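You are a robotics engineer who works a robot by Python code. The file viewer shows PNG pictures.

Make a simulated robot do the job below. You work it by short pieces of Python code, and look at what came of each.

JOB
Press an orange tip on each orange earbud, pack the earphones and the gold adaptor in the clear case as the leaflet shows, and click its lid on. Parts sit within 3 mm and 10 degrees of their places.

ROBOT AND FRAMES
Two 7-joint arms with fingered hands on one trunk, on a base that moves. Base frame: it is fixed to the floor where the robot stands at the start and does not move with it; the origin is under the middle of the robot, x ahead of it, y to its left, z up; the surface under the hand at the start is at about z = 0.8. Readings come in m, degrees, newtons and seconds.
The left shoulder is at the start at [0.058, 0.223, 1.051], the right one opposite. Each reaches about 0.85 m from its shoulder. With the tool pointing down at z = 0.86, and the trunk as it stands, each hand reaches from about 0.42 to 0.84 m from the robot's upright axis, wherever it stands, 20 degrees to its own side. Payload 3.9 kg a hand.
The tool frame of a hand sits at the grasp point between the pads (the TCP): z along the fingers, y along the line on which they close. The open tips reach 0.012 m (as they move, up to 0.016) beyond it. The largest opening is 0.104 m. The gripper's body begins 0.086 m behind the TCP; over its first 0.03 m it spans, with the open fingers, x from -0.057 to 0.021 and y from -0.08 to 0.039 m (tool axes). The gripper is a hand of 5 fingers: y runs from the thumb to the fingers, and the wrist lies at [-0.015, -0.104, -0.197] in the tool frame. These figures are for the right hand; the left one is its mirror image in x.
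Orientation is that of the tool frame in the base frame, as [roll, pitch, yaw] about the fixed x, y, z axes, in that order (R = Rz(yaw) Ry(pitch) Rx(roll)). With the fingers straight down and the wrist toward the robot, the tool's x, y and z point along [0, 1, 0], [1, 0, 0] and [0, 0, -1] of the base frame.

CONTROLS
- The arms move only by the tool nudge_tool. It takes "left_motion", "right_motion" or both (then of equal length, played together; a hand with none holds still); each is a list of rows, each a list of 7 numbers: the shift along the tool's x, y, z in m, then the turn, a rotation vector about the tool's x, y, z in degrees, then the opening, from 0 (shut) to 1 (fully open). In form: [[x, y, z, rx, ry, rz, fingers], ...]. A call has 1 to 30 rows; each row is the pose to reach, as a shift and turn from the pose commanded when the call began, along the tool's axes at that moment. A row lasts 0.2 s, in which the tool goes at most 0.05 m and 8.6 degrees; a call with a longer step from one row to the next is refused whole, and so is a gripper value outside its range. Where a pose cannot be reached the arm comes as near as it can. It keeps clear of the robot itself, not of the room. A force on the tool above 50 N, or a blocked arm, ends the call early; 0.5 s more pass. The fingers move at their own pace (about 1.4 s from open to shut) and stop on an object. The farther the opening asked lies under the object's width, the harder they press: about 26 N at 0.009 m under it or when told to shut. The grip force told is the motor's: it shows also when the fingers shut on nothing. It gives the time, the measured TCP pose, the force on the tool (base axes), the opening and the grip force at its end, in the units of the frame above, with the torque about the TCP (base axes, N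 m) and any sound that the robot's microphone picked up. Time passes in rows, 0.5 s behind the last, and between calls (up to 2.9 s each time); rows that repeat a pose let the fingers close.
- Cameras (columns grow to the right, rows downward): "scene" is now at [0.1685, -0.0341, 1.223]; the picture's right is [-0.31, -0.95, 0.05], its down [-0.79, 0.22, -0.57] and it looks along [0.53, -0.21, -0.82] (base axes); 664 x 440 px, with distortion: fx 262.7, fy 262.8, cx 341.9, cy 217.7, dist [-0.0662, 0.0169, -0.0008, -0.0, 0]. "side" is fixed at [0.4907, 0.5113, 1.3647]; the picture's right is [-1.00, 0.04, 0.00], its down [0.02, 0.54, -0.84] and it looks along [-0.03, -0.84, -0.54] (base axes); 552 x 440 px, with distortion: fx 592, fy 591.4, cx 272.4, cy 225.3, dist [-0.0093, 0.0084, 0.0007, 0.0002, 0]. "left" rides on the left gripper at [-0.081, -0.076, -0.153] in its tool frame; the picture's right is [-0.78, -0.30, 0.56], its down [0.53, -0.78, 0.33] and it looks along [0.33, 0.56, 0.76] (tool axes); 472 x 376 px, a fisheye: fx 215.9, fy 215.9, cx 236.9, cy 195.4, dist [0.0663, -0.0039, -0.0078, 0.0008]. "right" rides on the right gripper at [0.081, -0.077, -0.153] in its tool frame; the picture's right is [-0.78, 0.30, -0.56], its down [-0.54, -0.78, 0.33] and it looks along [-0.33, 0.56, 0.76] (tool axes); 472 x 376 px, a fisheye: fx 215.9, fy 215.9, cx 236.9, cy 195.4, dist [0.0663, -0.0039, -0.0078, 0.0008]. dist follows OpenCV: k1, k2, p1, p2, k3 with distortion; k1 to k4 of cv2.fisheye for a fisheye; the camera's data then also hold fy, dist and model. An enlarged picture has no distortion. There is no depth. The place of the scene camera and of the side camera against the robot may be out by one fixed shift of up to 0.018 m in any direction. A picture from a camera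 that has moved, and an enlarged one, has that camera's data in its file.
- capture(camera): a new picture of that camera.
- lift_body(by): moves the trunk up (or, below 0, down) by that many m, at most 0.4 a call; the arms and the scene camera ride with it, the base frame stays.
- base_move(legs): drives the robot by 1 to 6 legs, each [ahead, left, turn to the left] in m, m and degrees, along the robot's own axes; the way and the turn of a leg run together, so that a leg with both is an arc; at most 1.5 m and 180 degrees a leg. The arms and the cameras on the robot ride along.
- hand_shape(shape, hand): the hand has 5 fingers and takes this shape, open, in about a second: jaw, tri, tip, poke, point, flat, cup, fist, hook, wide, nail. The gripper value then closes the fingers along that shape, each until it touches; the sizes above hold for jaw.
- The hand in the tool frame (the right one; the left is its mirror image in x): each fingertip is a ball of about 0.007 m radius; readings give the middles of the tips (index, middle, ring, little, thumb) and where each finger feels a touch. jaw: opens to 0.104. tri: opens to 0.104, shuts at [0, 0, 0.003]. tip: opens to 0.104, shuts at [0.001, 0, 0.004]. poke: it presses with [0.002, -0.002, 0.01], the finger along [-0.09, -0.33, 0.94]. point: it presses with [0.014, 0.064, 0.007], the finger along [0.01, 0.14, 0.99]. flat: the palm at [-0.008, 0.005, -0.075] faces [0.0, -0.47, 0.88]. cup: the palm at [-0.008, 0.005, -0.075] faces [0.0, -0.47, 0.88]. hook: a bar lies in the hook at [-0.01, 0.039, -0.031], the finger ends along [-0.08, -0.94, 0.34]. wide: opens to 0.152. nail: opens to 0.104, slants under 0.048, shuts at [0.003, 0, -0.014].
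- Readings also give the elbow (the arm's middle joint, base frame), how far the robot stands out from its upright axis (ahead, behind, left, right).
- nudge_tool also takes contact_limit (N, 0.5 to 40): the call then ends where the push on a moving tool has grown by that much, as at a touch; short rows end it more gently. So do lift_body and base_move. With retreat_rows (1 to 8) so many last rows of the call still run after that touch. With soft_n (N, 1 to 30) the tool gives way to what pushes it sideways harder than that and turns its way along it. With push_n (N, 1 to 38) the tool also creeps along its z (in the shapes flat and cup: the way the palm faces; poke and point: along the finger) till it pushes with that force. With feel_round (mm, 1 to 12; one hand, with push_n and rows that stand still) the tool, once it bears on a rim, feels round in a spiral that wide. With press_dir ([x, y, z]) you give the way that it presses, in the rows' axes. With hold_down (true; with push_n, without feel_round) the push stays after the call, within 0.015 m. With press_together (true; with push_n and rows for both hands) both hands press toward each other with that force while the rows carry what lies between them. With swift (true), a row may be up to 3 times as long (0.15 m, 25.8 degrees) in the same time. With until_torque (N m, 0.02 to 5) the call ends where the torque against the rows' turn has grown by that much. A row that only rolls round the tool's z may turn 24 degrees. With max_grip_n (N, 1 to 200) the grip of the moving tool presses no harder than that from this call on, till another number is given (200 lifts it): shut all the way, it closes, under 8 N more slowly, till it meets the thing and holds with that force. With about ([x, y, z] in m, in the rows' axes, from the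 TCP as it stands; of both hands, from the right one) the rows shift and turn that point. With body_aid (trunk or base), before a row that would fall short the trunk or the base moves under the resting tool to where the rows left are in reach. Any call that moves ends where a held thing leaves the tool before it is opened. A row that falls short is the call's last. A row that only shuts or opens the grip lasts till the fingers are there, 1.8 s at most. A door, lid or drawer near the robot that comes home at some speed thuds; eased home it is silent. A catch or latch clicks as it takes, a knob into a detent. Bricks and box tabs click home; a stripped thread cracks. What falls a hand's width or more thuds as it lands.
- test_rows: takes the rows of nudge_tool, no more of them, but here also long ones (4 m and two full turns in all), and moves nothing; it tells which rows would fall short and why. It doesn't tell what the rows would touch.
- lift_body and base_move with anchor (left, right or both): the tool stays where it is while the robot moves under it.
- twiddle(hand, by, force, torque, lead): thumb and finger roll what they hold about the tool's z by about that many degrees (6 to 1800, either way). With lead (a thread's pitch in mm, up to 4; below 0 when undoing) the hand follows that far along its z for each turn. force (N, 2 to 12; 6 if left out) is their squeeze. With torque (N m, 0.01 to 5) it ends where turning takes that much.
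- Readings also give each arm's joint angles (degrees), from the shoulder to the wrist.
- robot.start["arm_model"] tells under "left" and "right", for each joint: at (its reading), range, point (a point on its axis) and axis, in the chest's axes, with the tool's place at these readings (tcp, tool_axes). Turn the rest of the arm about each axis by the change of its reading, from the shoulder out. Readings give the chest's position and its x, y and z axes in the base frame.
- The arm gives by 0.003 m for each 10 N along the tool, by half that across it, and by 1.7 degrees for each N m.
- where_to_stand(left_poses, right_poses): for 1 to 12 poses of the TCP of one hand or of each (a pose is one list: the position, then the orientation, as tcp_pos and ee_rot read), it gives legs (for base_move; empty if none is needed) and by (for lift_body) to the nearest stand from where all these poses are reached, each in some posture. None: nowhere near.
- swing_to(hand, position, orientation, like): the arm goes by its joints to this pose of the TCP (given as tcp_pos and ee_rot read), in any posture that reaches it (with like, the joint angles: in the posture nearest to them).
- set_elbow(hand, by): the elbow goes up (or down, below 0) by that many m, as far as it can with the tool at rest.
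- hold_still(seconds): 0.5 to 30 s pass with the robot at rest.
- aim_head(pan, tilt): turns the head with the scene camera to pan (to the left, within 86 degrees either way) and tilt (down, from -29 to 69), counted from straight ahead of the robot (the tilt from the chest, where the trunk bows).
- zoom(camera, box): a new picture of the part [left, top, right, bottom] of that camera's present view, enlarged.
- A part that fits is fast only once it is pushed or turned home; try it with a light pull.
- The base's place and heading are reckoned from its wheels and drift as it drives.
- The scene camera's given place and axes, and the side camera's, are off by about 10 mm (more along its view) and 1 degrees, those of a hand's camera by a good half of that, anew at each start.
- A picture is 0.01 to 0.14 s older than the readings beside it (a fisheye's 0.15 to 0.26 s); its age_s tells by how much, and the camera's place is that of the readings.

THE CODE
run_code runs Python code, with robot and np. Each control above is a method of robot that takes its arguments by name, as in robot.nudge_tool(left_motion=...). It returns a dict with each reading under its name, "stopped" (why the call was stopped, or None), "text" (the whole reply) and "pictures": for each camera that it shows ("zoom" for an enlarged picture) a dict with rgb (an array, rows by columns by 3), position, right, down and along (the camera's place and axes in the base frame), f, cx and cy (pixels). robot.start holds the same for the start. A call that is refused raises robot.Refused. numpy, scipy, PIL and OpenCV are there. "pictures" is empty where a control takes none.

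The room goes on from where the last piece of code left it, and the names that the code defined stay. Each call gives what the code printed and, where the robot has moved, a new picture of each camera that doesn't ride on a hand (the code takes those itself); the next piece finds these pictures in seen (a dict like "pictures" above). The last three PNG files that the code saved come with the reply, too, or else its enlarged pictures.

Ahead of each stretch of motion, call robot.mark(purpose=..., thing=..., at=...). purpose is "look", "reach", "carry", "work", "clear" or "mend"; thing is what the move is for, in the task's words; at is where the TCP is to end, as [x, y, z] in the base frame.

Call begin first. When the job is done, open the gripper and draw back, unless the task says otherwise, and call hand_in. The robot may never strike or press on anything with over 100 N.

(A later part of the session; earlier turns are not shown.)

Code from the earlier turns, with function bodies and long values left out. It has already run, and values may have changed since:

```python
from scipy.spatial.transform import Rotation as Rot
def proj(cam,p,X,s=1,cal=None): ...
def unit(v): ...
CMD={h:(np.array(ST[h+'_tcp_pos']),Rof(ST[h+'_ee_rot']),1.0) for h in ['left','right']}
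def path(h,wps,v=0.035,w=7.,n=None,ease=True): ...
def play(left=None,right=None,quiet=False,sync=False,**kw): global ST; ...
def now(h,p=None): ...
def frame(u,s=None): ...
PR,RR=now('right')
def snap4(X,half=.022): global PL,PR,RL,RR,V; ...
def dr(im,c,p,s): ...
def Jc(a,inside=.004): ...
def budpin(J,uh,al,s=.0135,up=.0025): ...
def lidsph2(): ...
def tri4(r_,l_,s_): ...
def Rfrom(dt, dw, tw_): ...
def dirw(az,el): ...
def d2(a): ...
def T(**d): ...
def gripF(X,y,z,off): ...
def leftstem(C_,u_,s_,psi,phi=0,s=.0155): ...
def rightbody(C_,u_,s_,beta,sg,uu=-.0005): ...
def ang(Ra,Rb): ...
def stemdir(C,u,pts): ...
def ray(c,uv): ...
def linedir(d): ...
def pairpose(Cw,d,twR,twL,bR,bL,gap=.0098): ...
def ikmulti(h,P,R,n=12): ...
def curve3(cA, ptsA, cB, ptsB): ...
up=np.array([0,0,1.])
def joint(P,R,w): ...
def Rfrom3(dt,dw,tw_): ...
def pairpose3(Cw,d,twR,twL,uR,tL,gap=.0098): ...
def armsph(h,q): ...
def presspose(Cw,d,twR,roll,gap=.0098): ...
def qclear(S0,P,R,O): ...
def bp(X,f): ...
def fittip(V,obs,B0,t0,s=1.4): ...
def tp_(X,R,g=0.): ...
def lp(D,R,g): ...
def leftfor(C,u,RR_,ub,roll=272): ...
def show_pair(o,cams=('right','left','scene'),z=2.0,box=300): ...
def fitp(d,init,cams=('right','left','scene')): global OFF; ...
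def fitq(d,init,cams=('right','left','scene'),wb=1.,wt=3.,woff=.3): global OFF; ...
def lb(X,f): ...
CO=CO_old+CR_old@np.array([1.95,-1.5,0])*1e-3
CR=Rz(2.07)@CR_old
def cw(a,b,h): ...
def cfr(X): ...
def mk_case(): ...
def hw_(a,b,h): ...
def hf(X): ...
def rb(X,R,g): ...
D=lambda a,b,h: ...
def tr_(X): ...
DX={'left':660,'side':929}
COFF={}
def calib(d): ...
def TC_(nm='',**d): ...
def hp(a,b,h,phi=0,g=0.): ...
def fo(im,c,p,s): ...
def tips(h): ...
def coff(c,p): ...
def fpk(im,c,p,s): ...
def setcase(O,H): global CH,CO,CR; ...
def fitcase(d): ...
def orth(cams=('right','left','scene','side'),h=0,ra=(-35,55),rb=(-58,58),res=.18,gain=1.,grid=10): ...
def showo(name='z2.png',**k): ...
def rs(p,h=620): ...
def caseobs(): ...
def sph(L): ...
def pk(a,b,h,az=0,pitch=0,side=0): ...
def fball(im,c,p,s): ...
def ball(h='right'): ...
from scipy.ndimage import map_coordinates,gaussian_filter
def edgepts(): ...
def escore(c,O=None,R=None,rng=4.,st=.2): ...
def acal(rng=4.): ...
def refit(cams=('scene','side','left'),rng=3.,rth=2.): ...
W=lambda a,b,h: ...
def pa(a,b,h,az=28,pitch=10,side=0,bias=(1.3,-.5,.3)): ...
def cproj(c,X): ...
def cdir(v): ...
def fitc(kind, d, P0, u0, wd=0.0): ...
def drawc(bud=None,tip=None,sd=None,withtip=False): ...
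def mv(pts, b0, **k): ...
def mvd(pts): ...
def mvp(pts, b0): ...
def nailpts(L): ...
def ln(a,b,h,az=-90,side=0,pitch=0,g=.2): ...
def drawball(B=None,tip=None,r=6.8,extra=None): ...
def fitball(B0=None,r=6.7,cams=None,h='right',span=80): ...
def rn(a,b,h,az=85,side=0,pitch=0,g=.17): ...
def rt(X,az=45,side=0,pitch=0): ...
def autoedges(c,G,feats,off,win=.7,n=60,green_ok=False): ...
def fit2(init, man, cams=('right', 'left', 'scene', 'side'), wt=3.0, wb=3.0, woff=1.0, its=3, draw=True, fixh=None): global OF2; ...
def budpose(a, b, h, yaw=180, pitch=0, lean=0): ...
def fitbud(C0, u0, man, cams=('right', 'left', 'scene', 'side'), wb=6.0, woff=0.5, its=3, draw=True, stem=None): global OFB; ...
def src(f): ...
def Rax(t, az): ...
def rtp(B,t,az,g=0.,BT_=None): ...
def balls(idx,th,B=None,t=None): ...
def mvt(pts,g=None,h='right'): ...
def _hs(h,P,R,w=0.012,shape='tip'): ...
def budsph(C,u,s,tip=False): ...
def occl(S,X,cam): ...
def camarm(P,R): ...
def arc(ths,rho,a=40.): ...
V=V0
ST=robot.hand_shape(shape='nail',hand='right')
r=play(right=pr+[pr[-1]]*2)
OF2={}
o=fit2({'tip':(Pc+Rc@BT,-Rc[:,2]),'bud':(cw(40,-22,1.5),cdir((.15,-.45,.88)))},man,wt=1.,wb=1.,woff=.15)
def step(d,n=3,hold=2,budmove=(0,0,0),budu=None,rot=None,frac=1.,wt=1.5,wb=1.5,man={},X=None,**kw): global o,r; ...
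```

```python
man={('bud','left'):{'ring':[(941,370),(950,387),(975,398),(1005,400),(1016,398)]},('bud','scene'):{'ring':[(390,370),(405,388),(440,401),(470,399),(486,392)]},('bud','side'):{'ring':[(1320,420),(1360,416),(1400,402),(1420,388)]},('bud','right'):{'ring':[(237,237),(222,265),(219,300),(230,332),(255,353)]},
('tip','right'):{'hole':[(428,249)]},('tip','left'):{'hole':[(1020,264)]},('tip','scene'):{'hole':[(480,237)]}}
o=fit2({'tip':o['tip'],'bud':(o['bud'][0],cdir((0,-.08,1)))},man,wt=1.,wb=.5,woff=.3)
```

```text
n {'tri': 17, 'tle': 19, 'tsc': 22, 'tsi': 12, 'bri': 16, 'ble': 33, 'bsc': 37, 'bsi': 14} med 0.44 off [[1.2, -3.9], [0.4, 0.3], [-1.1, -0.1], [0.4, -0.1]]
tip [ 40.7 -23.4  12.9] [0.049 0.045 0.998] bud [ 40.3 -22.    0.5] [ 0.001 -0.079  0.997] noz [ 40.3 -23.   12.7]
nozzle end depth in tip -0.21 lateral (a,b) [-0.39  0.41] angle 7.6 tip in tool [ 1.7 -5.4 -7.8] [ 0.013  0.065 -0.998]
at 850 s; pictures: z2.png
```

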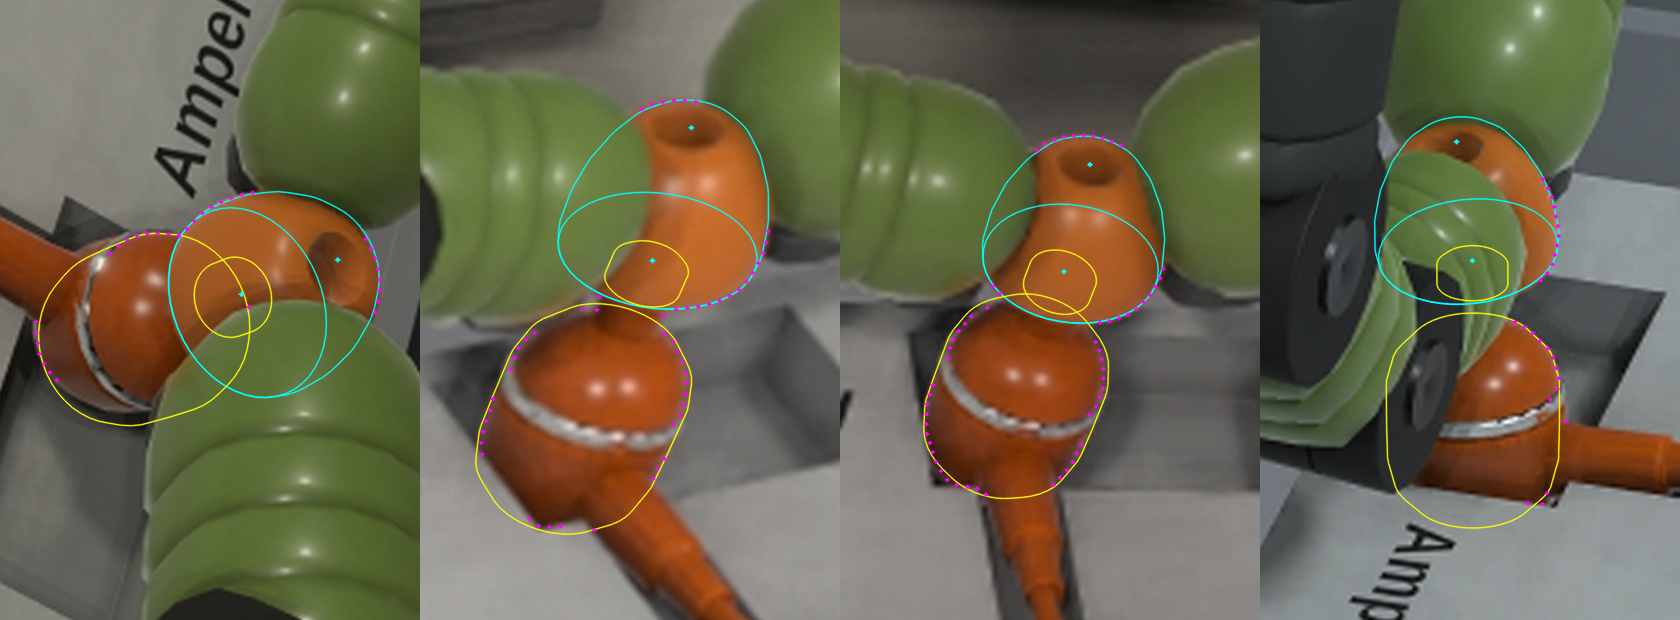

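```python
step((.2,1.4,-1.6),n=3,budu=(.03,0,1),contact_limit=5,frac=.7,wb=2.5)
```

```text
right [ 0.5199 -0.2828  0.8248] [179.   -3.7 163.1] dev mm [ 0.8 -0.5  1.4] deg 0.1 F [0.0, -0.6, 2.2] w 0.0064 g 3.0
    q [ 106   62 -103   87  127  -61  -58] idx [0.004, 0.0079, -0.0145] th [0.0014, -0.0134, -0.0152]
  > left_mean force: [-0.17, -0.21, 0.27]
  > right_mean force: [0.34, -0.22, 1.16]
  > right_touch: [[0.0029, 0.003, -0.0105], -, -, -, [0.0025, -0.007, -0.0118]]
  > right joints allow a turn about the tool's z of: [210.0, -120.0]
F case [ 0.4 -0.1  1.2]
[('right', 660), ('left', 660), ('scene', 929), ('side', 772)]
n {'tri': 18, 'tle': 19, 'tsc': 22, 'tsi': 12, 'bri': 16, 'ble': 35, 'bsc': 37, 'bsi': 12} med 0.43 off [[0.3, -3.6], [0.3, 0.3], [-1.1, -0.2], [0.4, -0.2]]
tip [ 41.1 -21.8  12.4] [0.055 0.048 0.997] bud [ 40.7 -21.7   0. ] [-0.196  0.182  0.963] noz [ 38.3 -19.5  11.9]
nozzle end depth in tip -0.61 lateral (a,b) [-2.71  2.36] angle 16.5 tip in tool [ 0.8 -4.4 -8. ] [ 0.007  0.068 -0.998]
at 852 s; pictures: scene, side, z0.png, z1.png, z2.png
```

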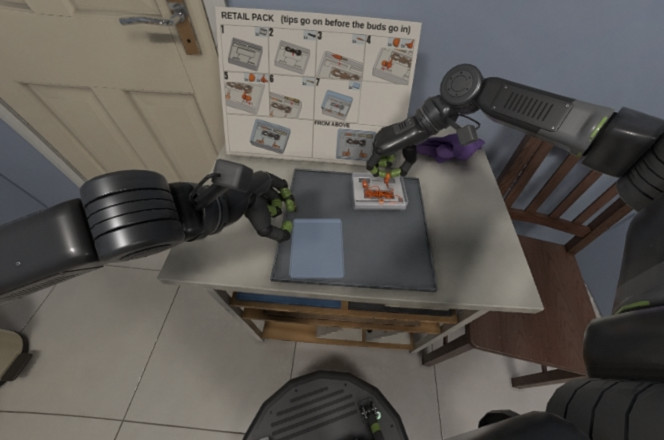

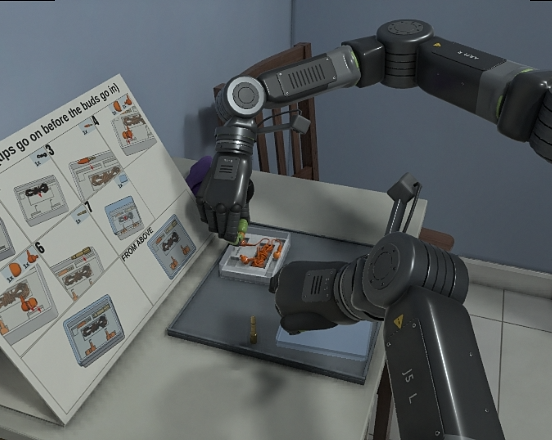

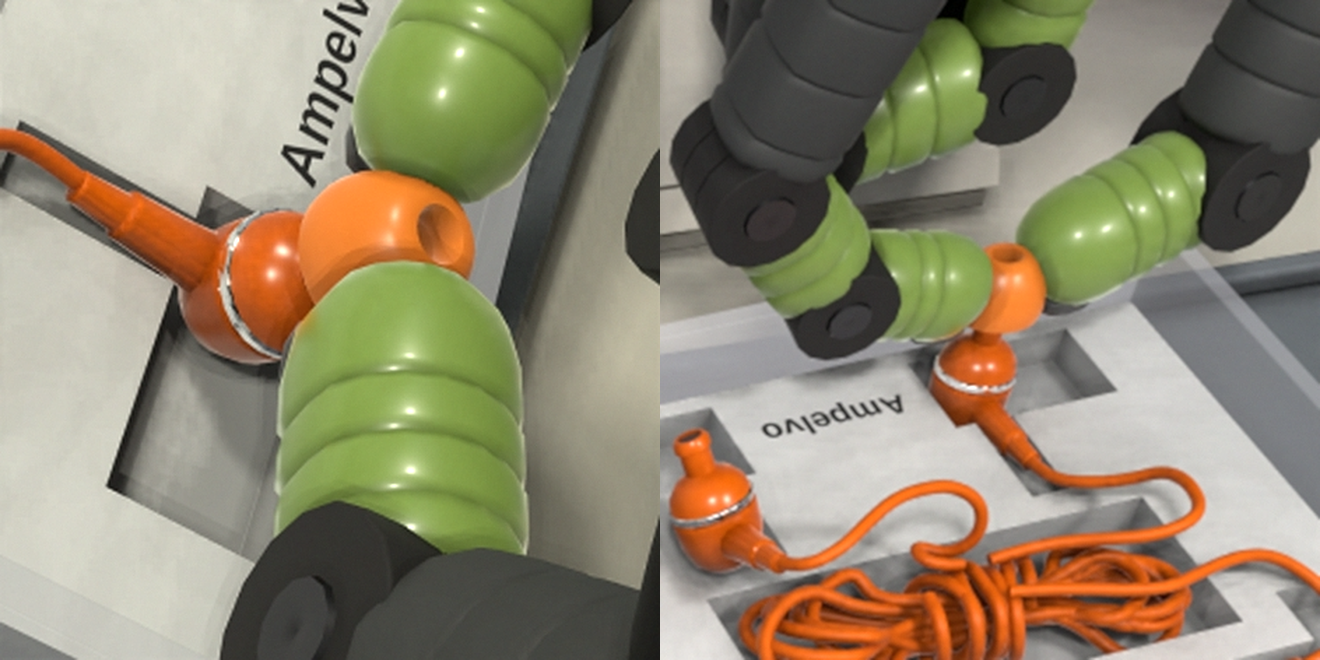

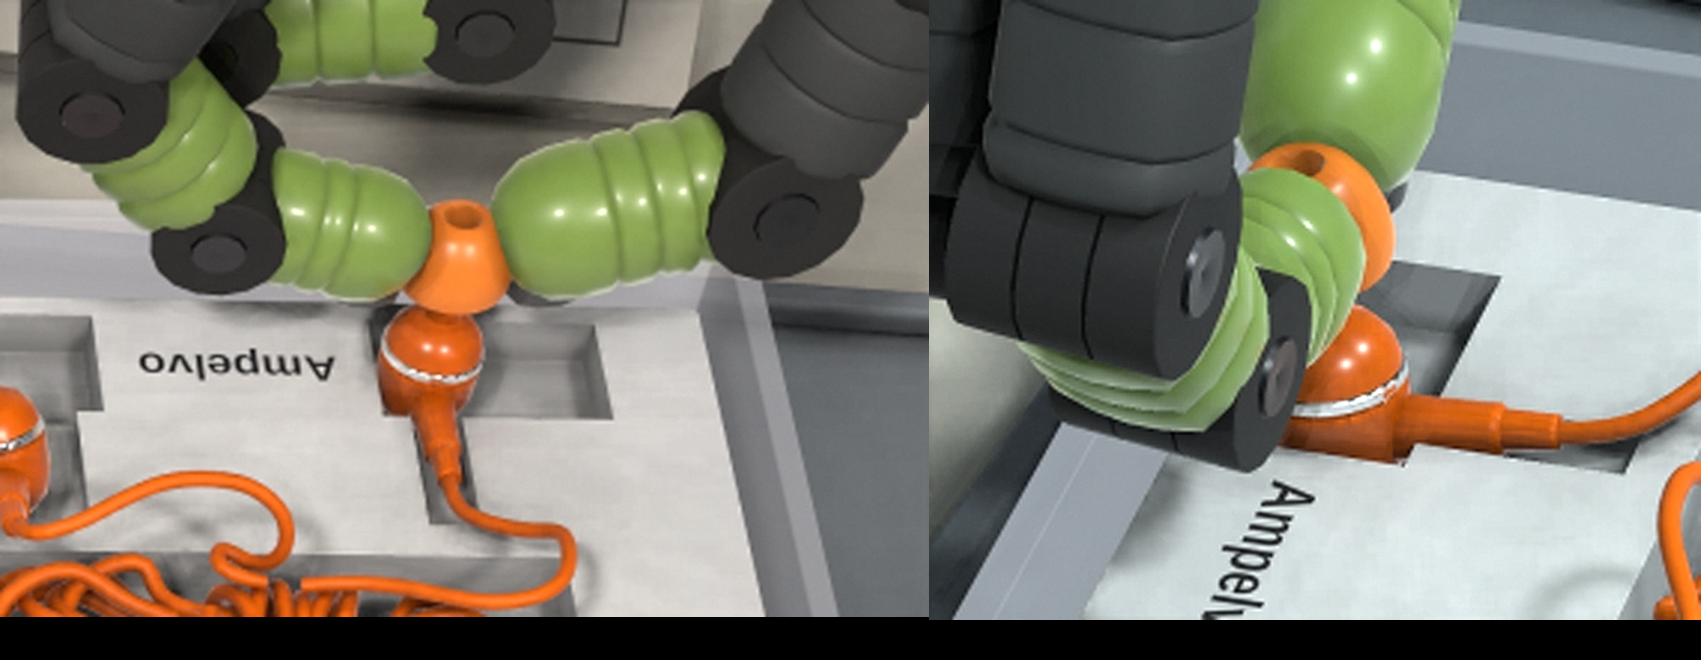

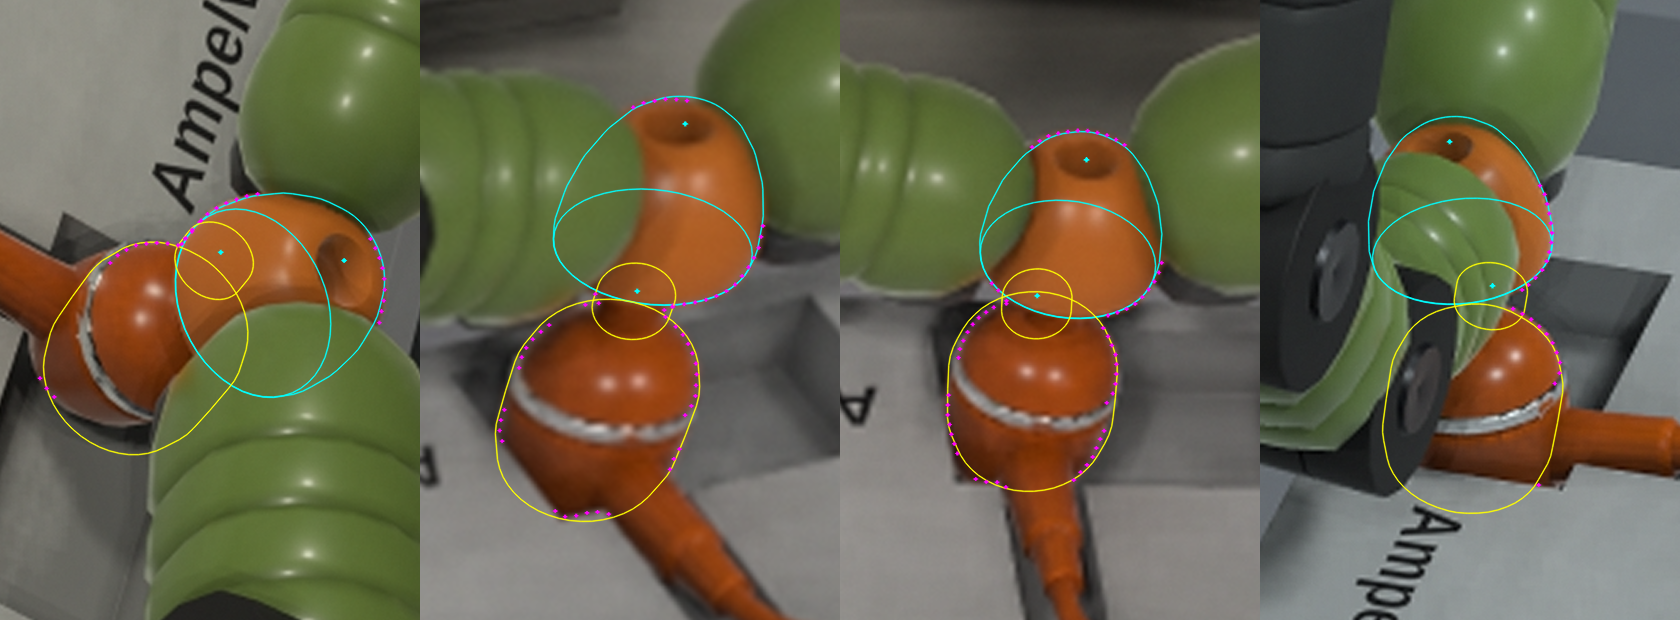

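```python
def autoring(C,u,cams=('right','left','scene','side'),off=None,rng=1.8):
    out={};F=frame(u);th=np.radians(np.arange(0,360,14.))
    e1=unit(np.cross(u,[1.,0.1,0]));e2=np.cross(u,e1)
    for c in cams:
        p=V[c];rgb=p['rgb'].astype(float);sat=gaussian_filter((rgb[...,0]-rgb[...,2])/(rgb[...,0]+15),.5);L=gaussian_filter(rgb.mean(2),.5);gi=(rgb[...,1]-rgb[...,0])
        sc=p['f']/np.linalg.norm(CO-p['position'])*1e-3;o_=np.array((off or OF2).get(c,COFF[c]))*sc;pts=[]
        for t in th:
            n=np.cos(t)*e1+np.sin(t)*e2
            if n@unit(p['position']-C)<.3: continue
            us=np.arange(2.7-rng-.7,2.7+rng+.7,.05);uv=proj(c,p,C+n*.0057+np.outer(us,u)*1e-3)+o_
            if uv.min()<1 or uv[:,0].max()>sat.shape[1]-2 or uv[:,1].max()>sat.shape[0]-2: continue
            s=map_coordinates(sat,uv[:,::-1].T,order=1);k=np.where(s<.35)[0]
            if len(k)<3 or k[0]<5 or k[-1]>len(us)-6 or (k[-1]-k[0])*.05>1.7 or s[:4].mean()<.55 or s[-4:].mean()<.55: continue
            pts.append(tuple((uv[k[0]]+uv[k[-1]])/2*1.4+[DX.get(c,0),0]))
        if pts: out[c]=pts
    return out
def fit3(init,wt=1.,wb=.5,man=None,**k):
    o_=init
    for it in range(2):
        m={('bud',c):{'ring':p} for c,p in autoring(*o_['bud']).items()};m.update(man or {})
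        if it==0:
            import io,contextlib
            with contextlib.redirect_stdout(io.StringIO()): o_=fit2(o_,m,wt=wt,wb=wb,woff=.3,draw=False,its=1,**k)
            o_={'tip':(o_['tip'][0],init['tip'][1]),'bud':o_['bud']}
        else: print('ring',{k_[1]:len(v.get('ring',[])) for k_,v in m.items()});o_=fit2(o_,m,wt=wt,wb=wb,woff=.3,**k)
    return o_
o=fit3({'tip':o['tip'],'bud':(cw(40.4,-21.8,.5),cdir((.02,0,1)))})
```

```text
ring {'right': 5, 'left': 9, 'scene': 8, 'side': 6}
n {'tri': 17, 'tle': 19, 'tsc': 21, 'tsi': 13, 'bri': 15, 'ble': 23, 'bsc': 38, 'bsi': 12} med 0.34 off [[0.1, -3.9], [0.3, 0.4], [-1.1, -0.2], [0.5, -0.2]]
tip [ 41.2 -22.   12.3] [0.058 0.056 0.997] bud [ 40.6 -21.7   0.2] [ 0.019 -0.     1.   ] noz [ 40.8 -21.7  12.5]
nozzle end depth in tip 0.20 lateral (a,b) [-0.42  0.29] angle 3.9 tip in tool [ 0.6 -4.6 -7.9] [ 0.005  0.076 -0.997]
at 852 s; pictures: z2.png
```

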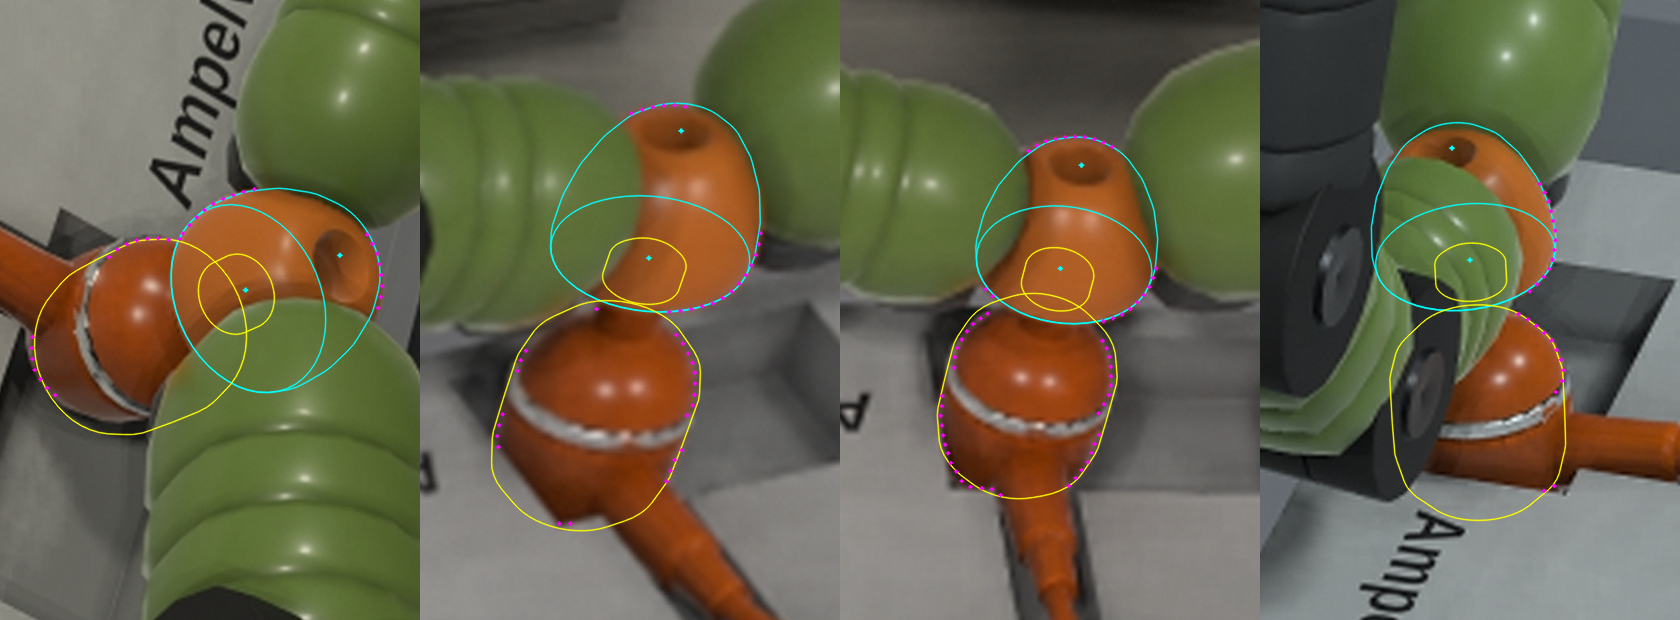

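```python
def step(d,n=3,hold=2,budmove=(0,0,0),budu=None,rot=None,frac=1.,wt=1.,wb=.5,man=None,X=None,**kw):
    global o,r
    P0,R0c,g=CMD['right'];Pk,Rk=now('right');B=o['tip'][0];Bt=(B-Pk)@Rk;tt=o['tip'][1]@Rk
    R1=R0c if rot is None else Rot.from_rotvec(CR@np.radians(rot)).as_matrix()@R0c
    P1=P0+R0c@Bt+CR@np.array(d,float)*1e-3-R1@Bt
    pl=path('right',[(P1,R1,g)],n=n,ease=False)
    r=play(right=pl+[pl[-1]]*hold,**kw)
    print('F case',(np.array(ST.get('right_mean force',ST['right_wrist_force']))@CR).round(1))
    snap4(B+CR@np.array(d,float)*1e-3-up*.003 if X is None else X,.02)
    B1=B+(PR+RR@Bt-B)*frac
    o=fit3({'tip':(B1,RR@tt),'bud':(o['bud'][0]+CR@np.array(budmove,float)*1e-3,o['bud'][1] if budu is None else cdir(budu))},man=man,wt=wt,wb=wb)
step((-.1,.1,-2.5),n=3,contact_limit=5,frac=.7,max_grip_n=8)
```

```text
right [ 0.52   -0.2829  0.8225] [179.1  -3.5 163.1] dev mm [ 0.9 -0.7  1.6] deg 0.3 F [0.0, -0.4, 2.1] w 0.0055 g 7.8
    q [ 105   61 -103   87  127  -61  -58] idx [0.004, 0.0079, -0.0145] th [0.0032, -0.0121, -0.0146]
  > left_mean force: [-0.38, -0.04, -0.12]
  > right_mean force: [0.2, 0.18, 2.74]
  > right_touch: [[0.0037, 0.0024, -0.0105], -, -, -, [0.0034, -0.0076, -0.0108]]
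  > right joints allow a turn about the tool's z of: [210.0, -120.0]
F case [0.1 0.2 2.7]
[('right', 660), ('left', 660), ('scene', 929), ('side', 772)]
ring {'right': 6, 'left': 8, 'scene': 8, 'side': 6}
n {'tri': 16, 'tle': 16, 'tsc': 17, 'tsi': 10, 'bri': 15, 'ble': 20, 'bsc': 34, 'bsi': 12} med 0.35 off [[1.2, -3.3], [0.1, 0.4], [-1.1, -0.2], [0.5, -0.2]]
tip [ 41.6 -21.4  10.4] [0.067 0.063 0.996] bud [ 40.7 -21.7  -0. ] [0.062 0.048 0.997] noz [ 41.4 -21.1  12.2]
nozzle end depth in tip 1.79 lateral (a,b) [-0.27  0.18] angle 0.9 tip in tool [ 1.9 -3.9 -7.3] [-0.005  0.084 -0.996]
at 853 s; pictures: scene, side, z0.png, z1.png, z2.png
```

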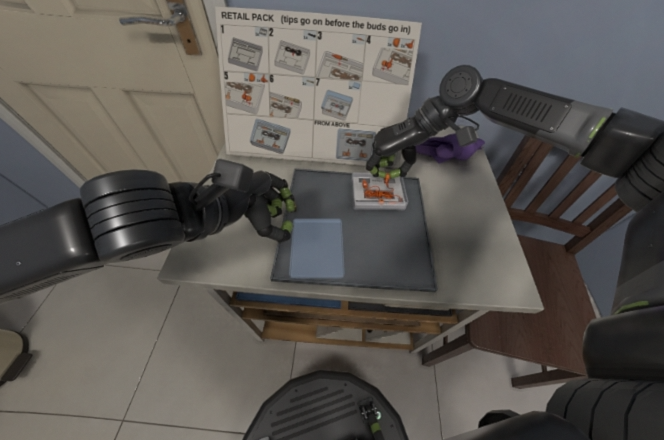

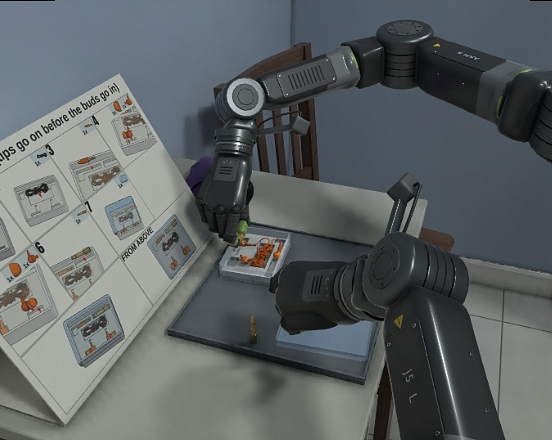

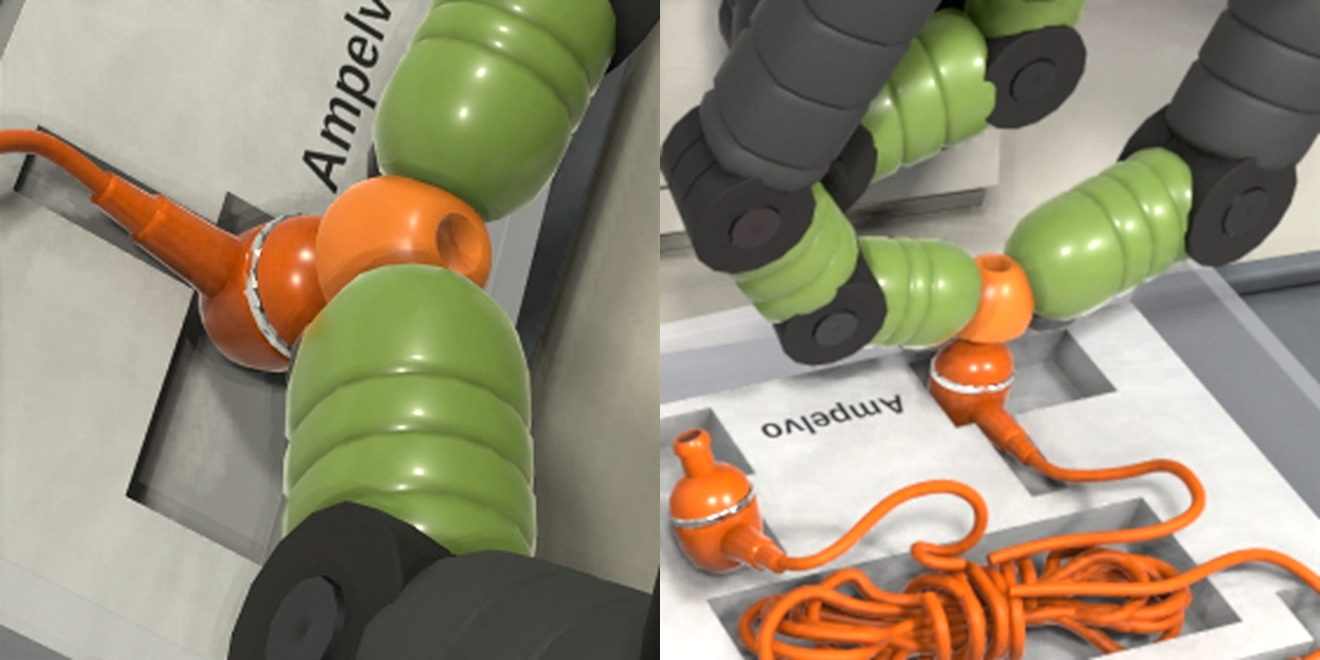

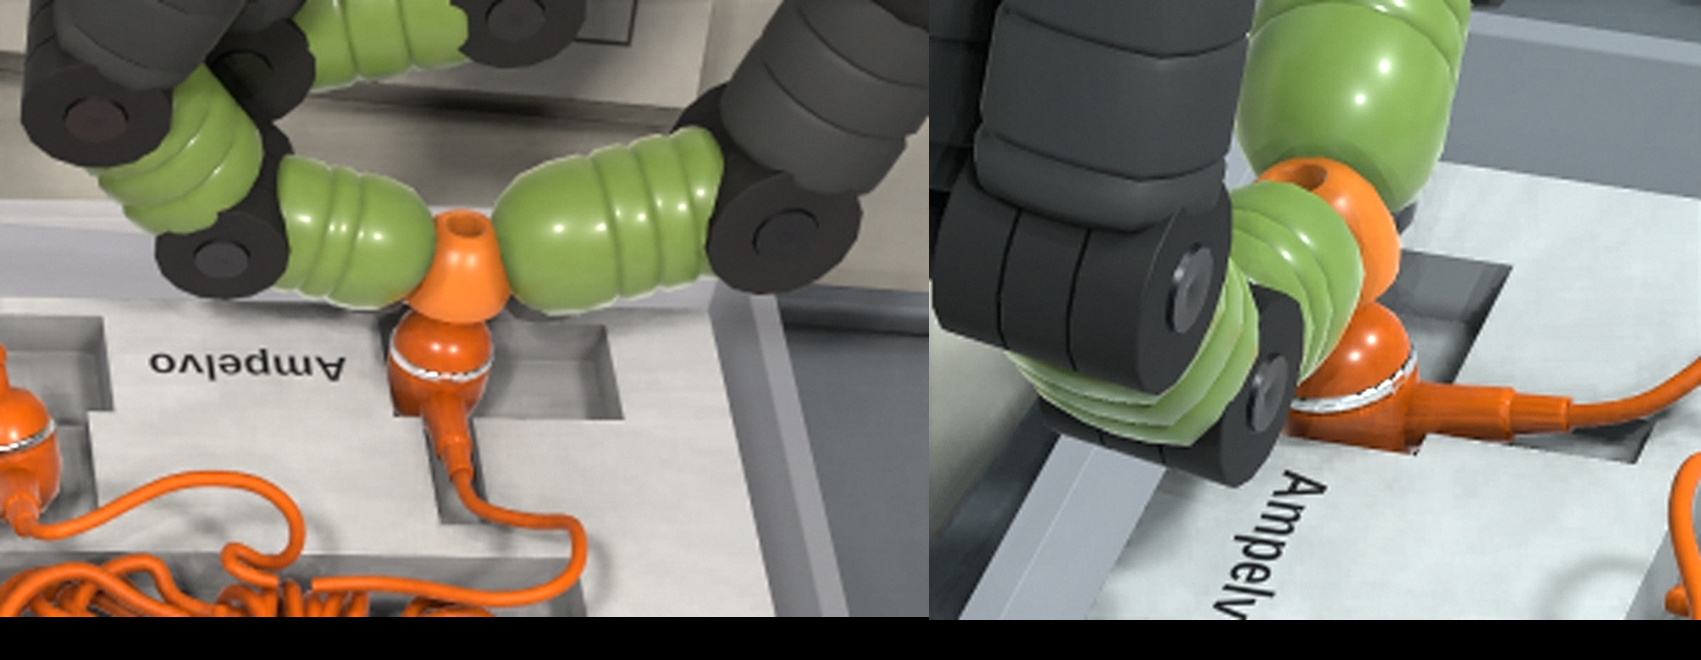

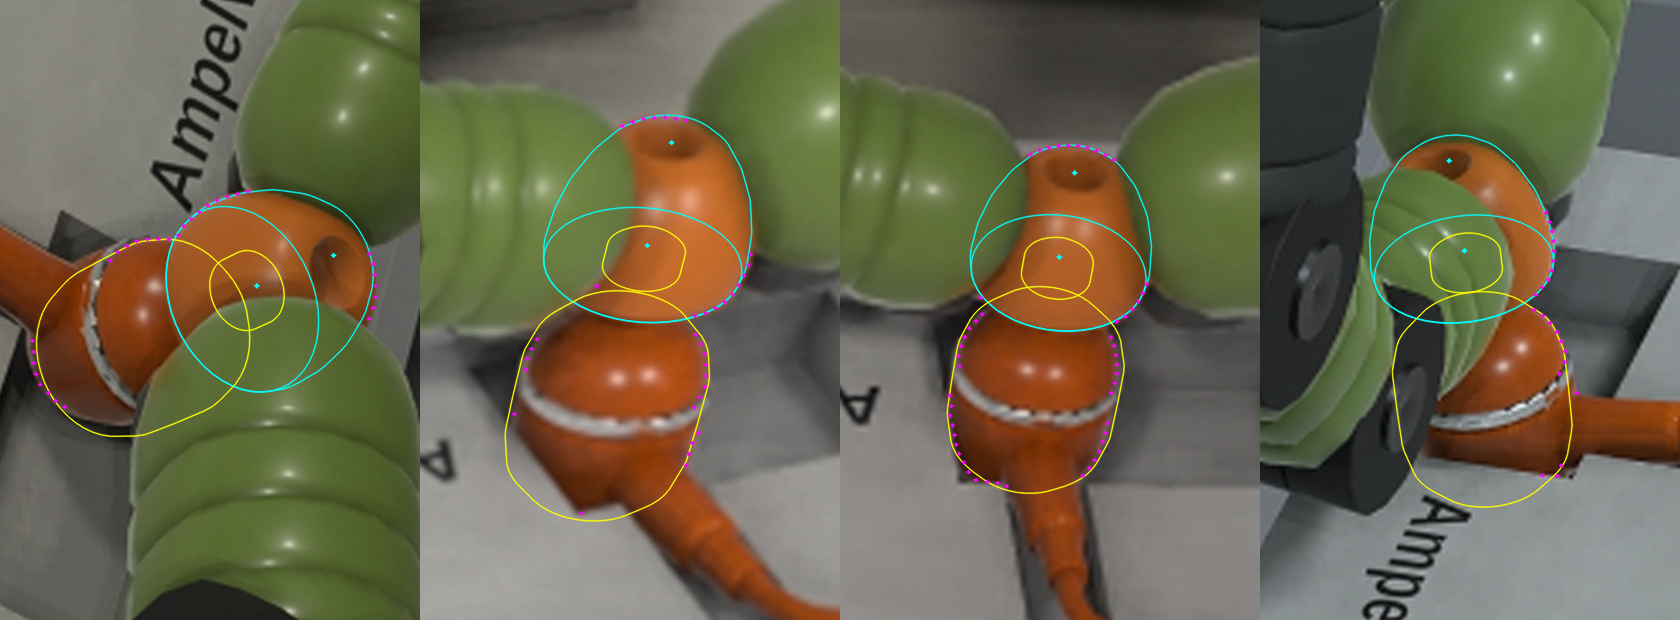

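```python
robot.mark(purpose='work',thing='orange tip on the left earbud',at=[0.519,-0.282,0.818])
step((-.2,-.15,-2.5),n=3,contact_limit=5,frac=.7)
```

```text
right [ 0.519  -0.2832  0.8212] [179.1  -3.5 163.1] dev mm [ 0.2 -1.   2.8] deg 0.3 F [0.5, -0.5, 3.7] w 0.006 g 8.1
    q [ 105   61 -103   87  127  -61  -58] idx [0.004, 0.0079, -0.0145] th [0.0024, -0.0131, -0.0151]
  > left_mean force: [-0.35, 0.36, -0.16]
  > right_mean force: [0.34, -0.41, 4.0]
  > right_touch: [[0.0036, 0.0026, -0.0112], -, -, -, [0.0033, -0.0074, -0.0111]]
  > right joints allow a turn about the tool's z of: [210.0, -120.0]
  > heard: snap
F case [ 0.4 -0.3  4. ]
[('right', 660), ('left', 660), ('scene', 929), ('side', 772)]
ring {'right': 6, 'left': 7, 'scene': 7, 'side': 4}
n {'tri': 14, 'tle': 12, 'tsc': 15, 'tsi': 9, 'bri': 15, 'ble': 15, 'bsc': 28, 'bsi': 9} med 0.34 off [[1.5, -3.6], [0.0, 0.3], [-1.1, -0.1], [0.5, -0.2]]
tip [ 41.4 -21.3   8.4] [0.071 0.066 0.995] bud [ 40.8 -21.5   0.6] [0.069 0.05  0.996] noz [ 41.6 -20.9  12.8]
nozzle end depth in tip 4.49 lateral (a,b) [-0.08  0.09] angle 1.0 tip in tool [ 2.1 -4.7 -8.2] [-0.011  0.088 -0.996]
at 854 s; pictures: scene, side, z0.png, z1.png, z2.png
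```

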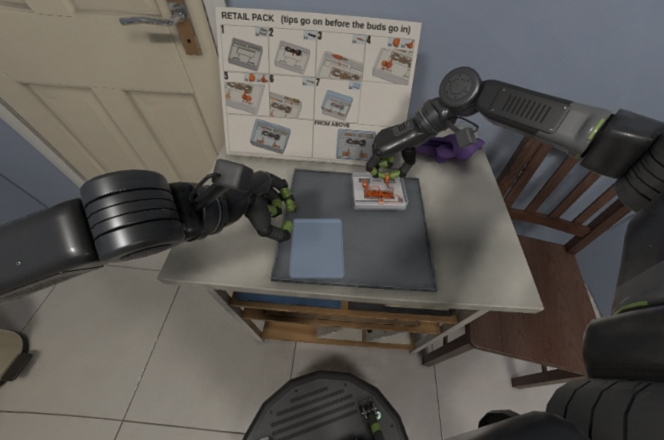

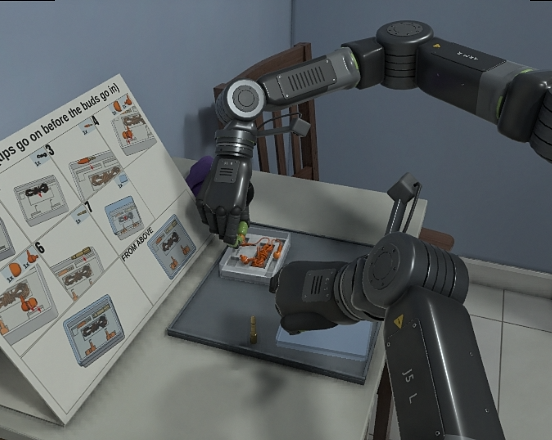

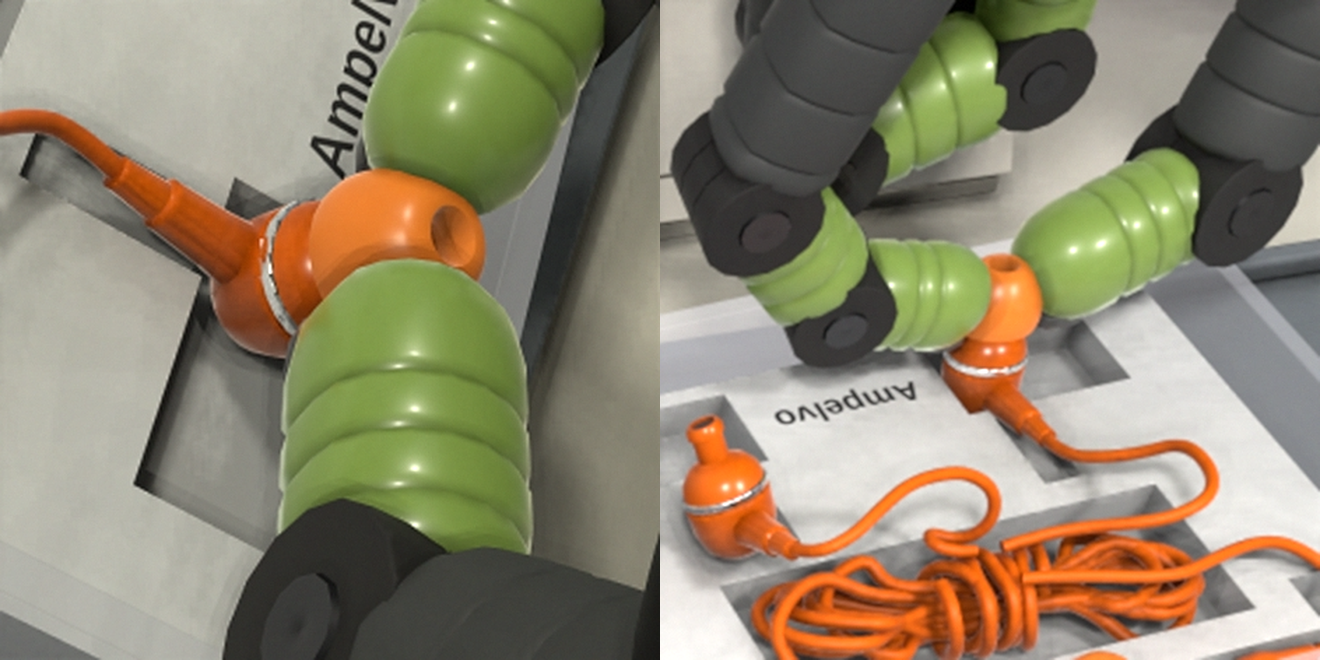

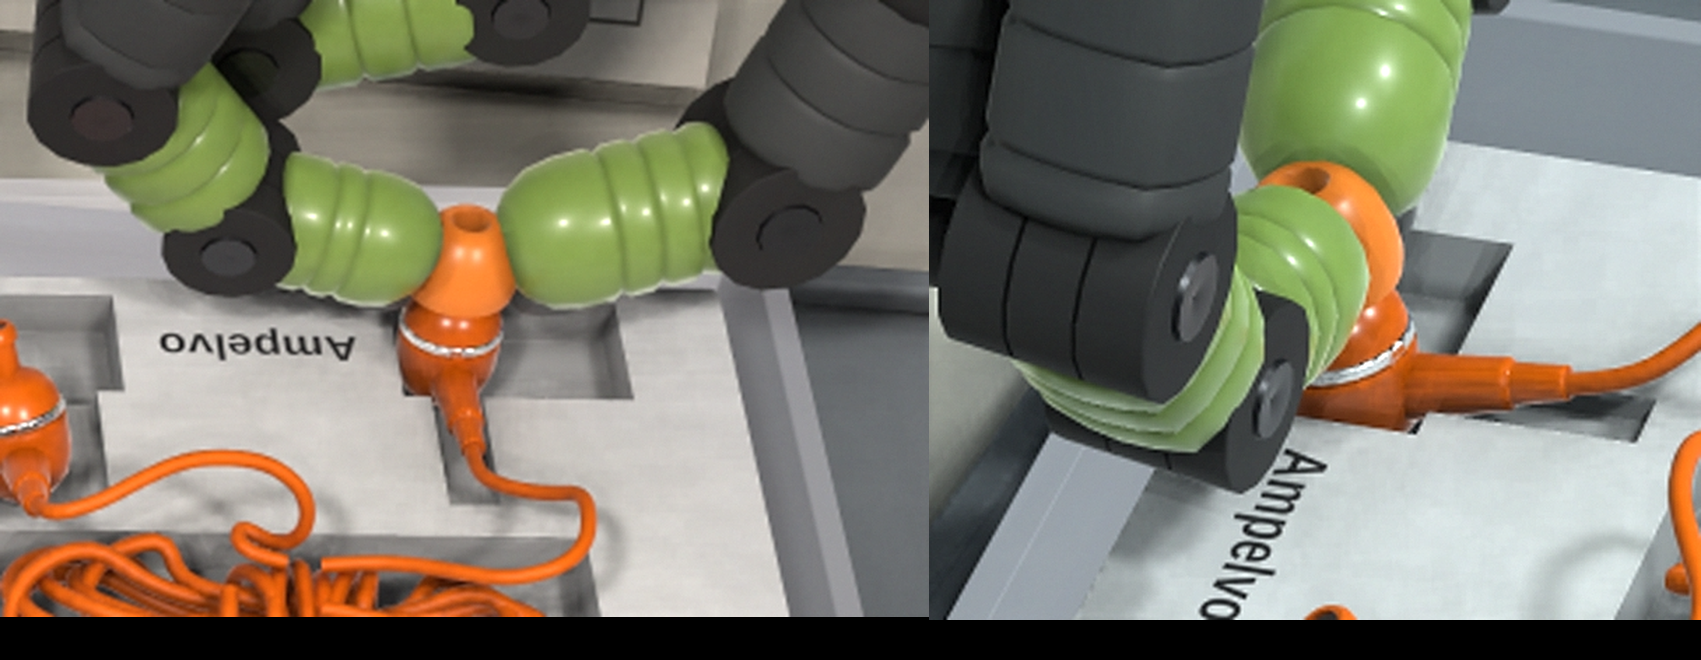

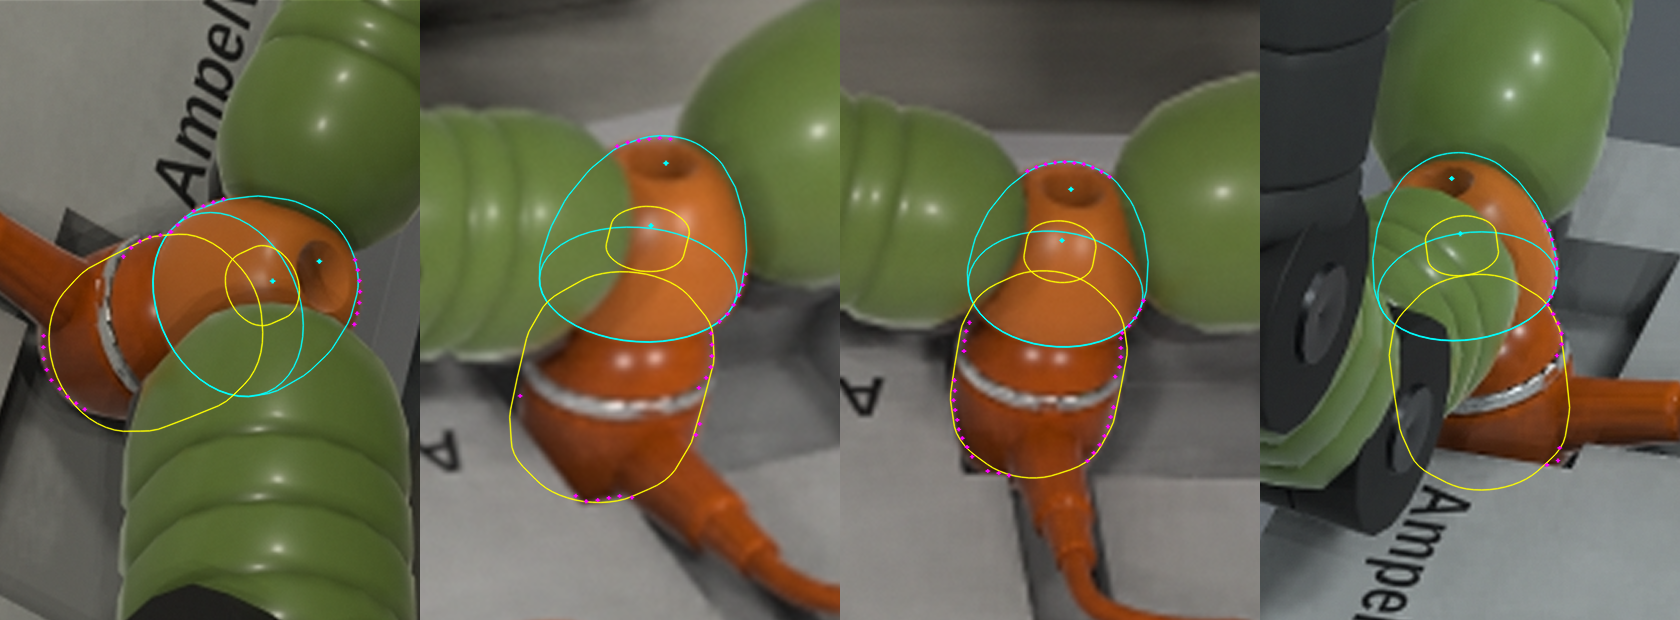

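```python
step((-.1,-.1,-1.3),n=2,contact_limit=4,frac=.7)
```

```text
right [ 0.5194 -0.283   0.821 ] [179.1  -3.5 163. ] dev mm [ 0.7 -0.7  3.9] deg 0.4 F [-0.5, -1.2, 5.7] w 0.006 g 8.4
    q [ 105   61 -103   87  127  -61  -58] idx [0.004, 0.0079, -0.0145] th [0.0024, -0.0131, -0.0151]
  > left_mean force: [-0.01, 0.2, 0.25]
  > right_mean force: [-0.46, -0.22, 5.15]
  > right_touch: [[0.0035, 0.0037, -0.0107], -, -, -, [0.0027, -0.0071, -0.0114]]
  > right joints allow a turn about the tool's z of: [210.0, -120.0]
F case [-0.4 -0.3  5.2]
[('right', 660), ('left', 660), ('scene', 929), ('side', 772)]
ring {'right': 6, 'left': 7, 'scene': 8, 'side': 4}
n {'tri': 14, 'tle': 12, 'tsc': 15, 'tsi': 8, 'bri': 15, 'ble': 17, 'bsc': 27, 'bsi': 10} med 0.34 off [[1.5, -3.7], [0.0, 0.3], [-1.1, -0.2], [0.5, -0.2]]
tip [ 41.6 -21.1   8.1] [0.081 0.07  0.994] bud [ 40.9 -21.5   0.6] [0.08  0.064 0.995] noz [ 41.9 -20.7  12.8]
nozzle end depth in tip 4.76 lateral (a,b) [-0.09  0.08] angle 0.3 tip in tool [ 2.1 -4.8 -8.1] [-0.02   0.09  -0.996]
at 855 s; pictures: scene, side, z0.png, z1.png, z2.png
```

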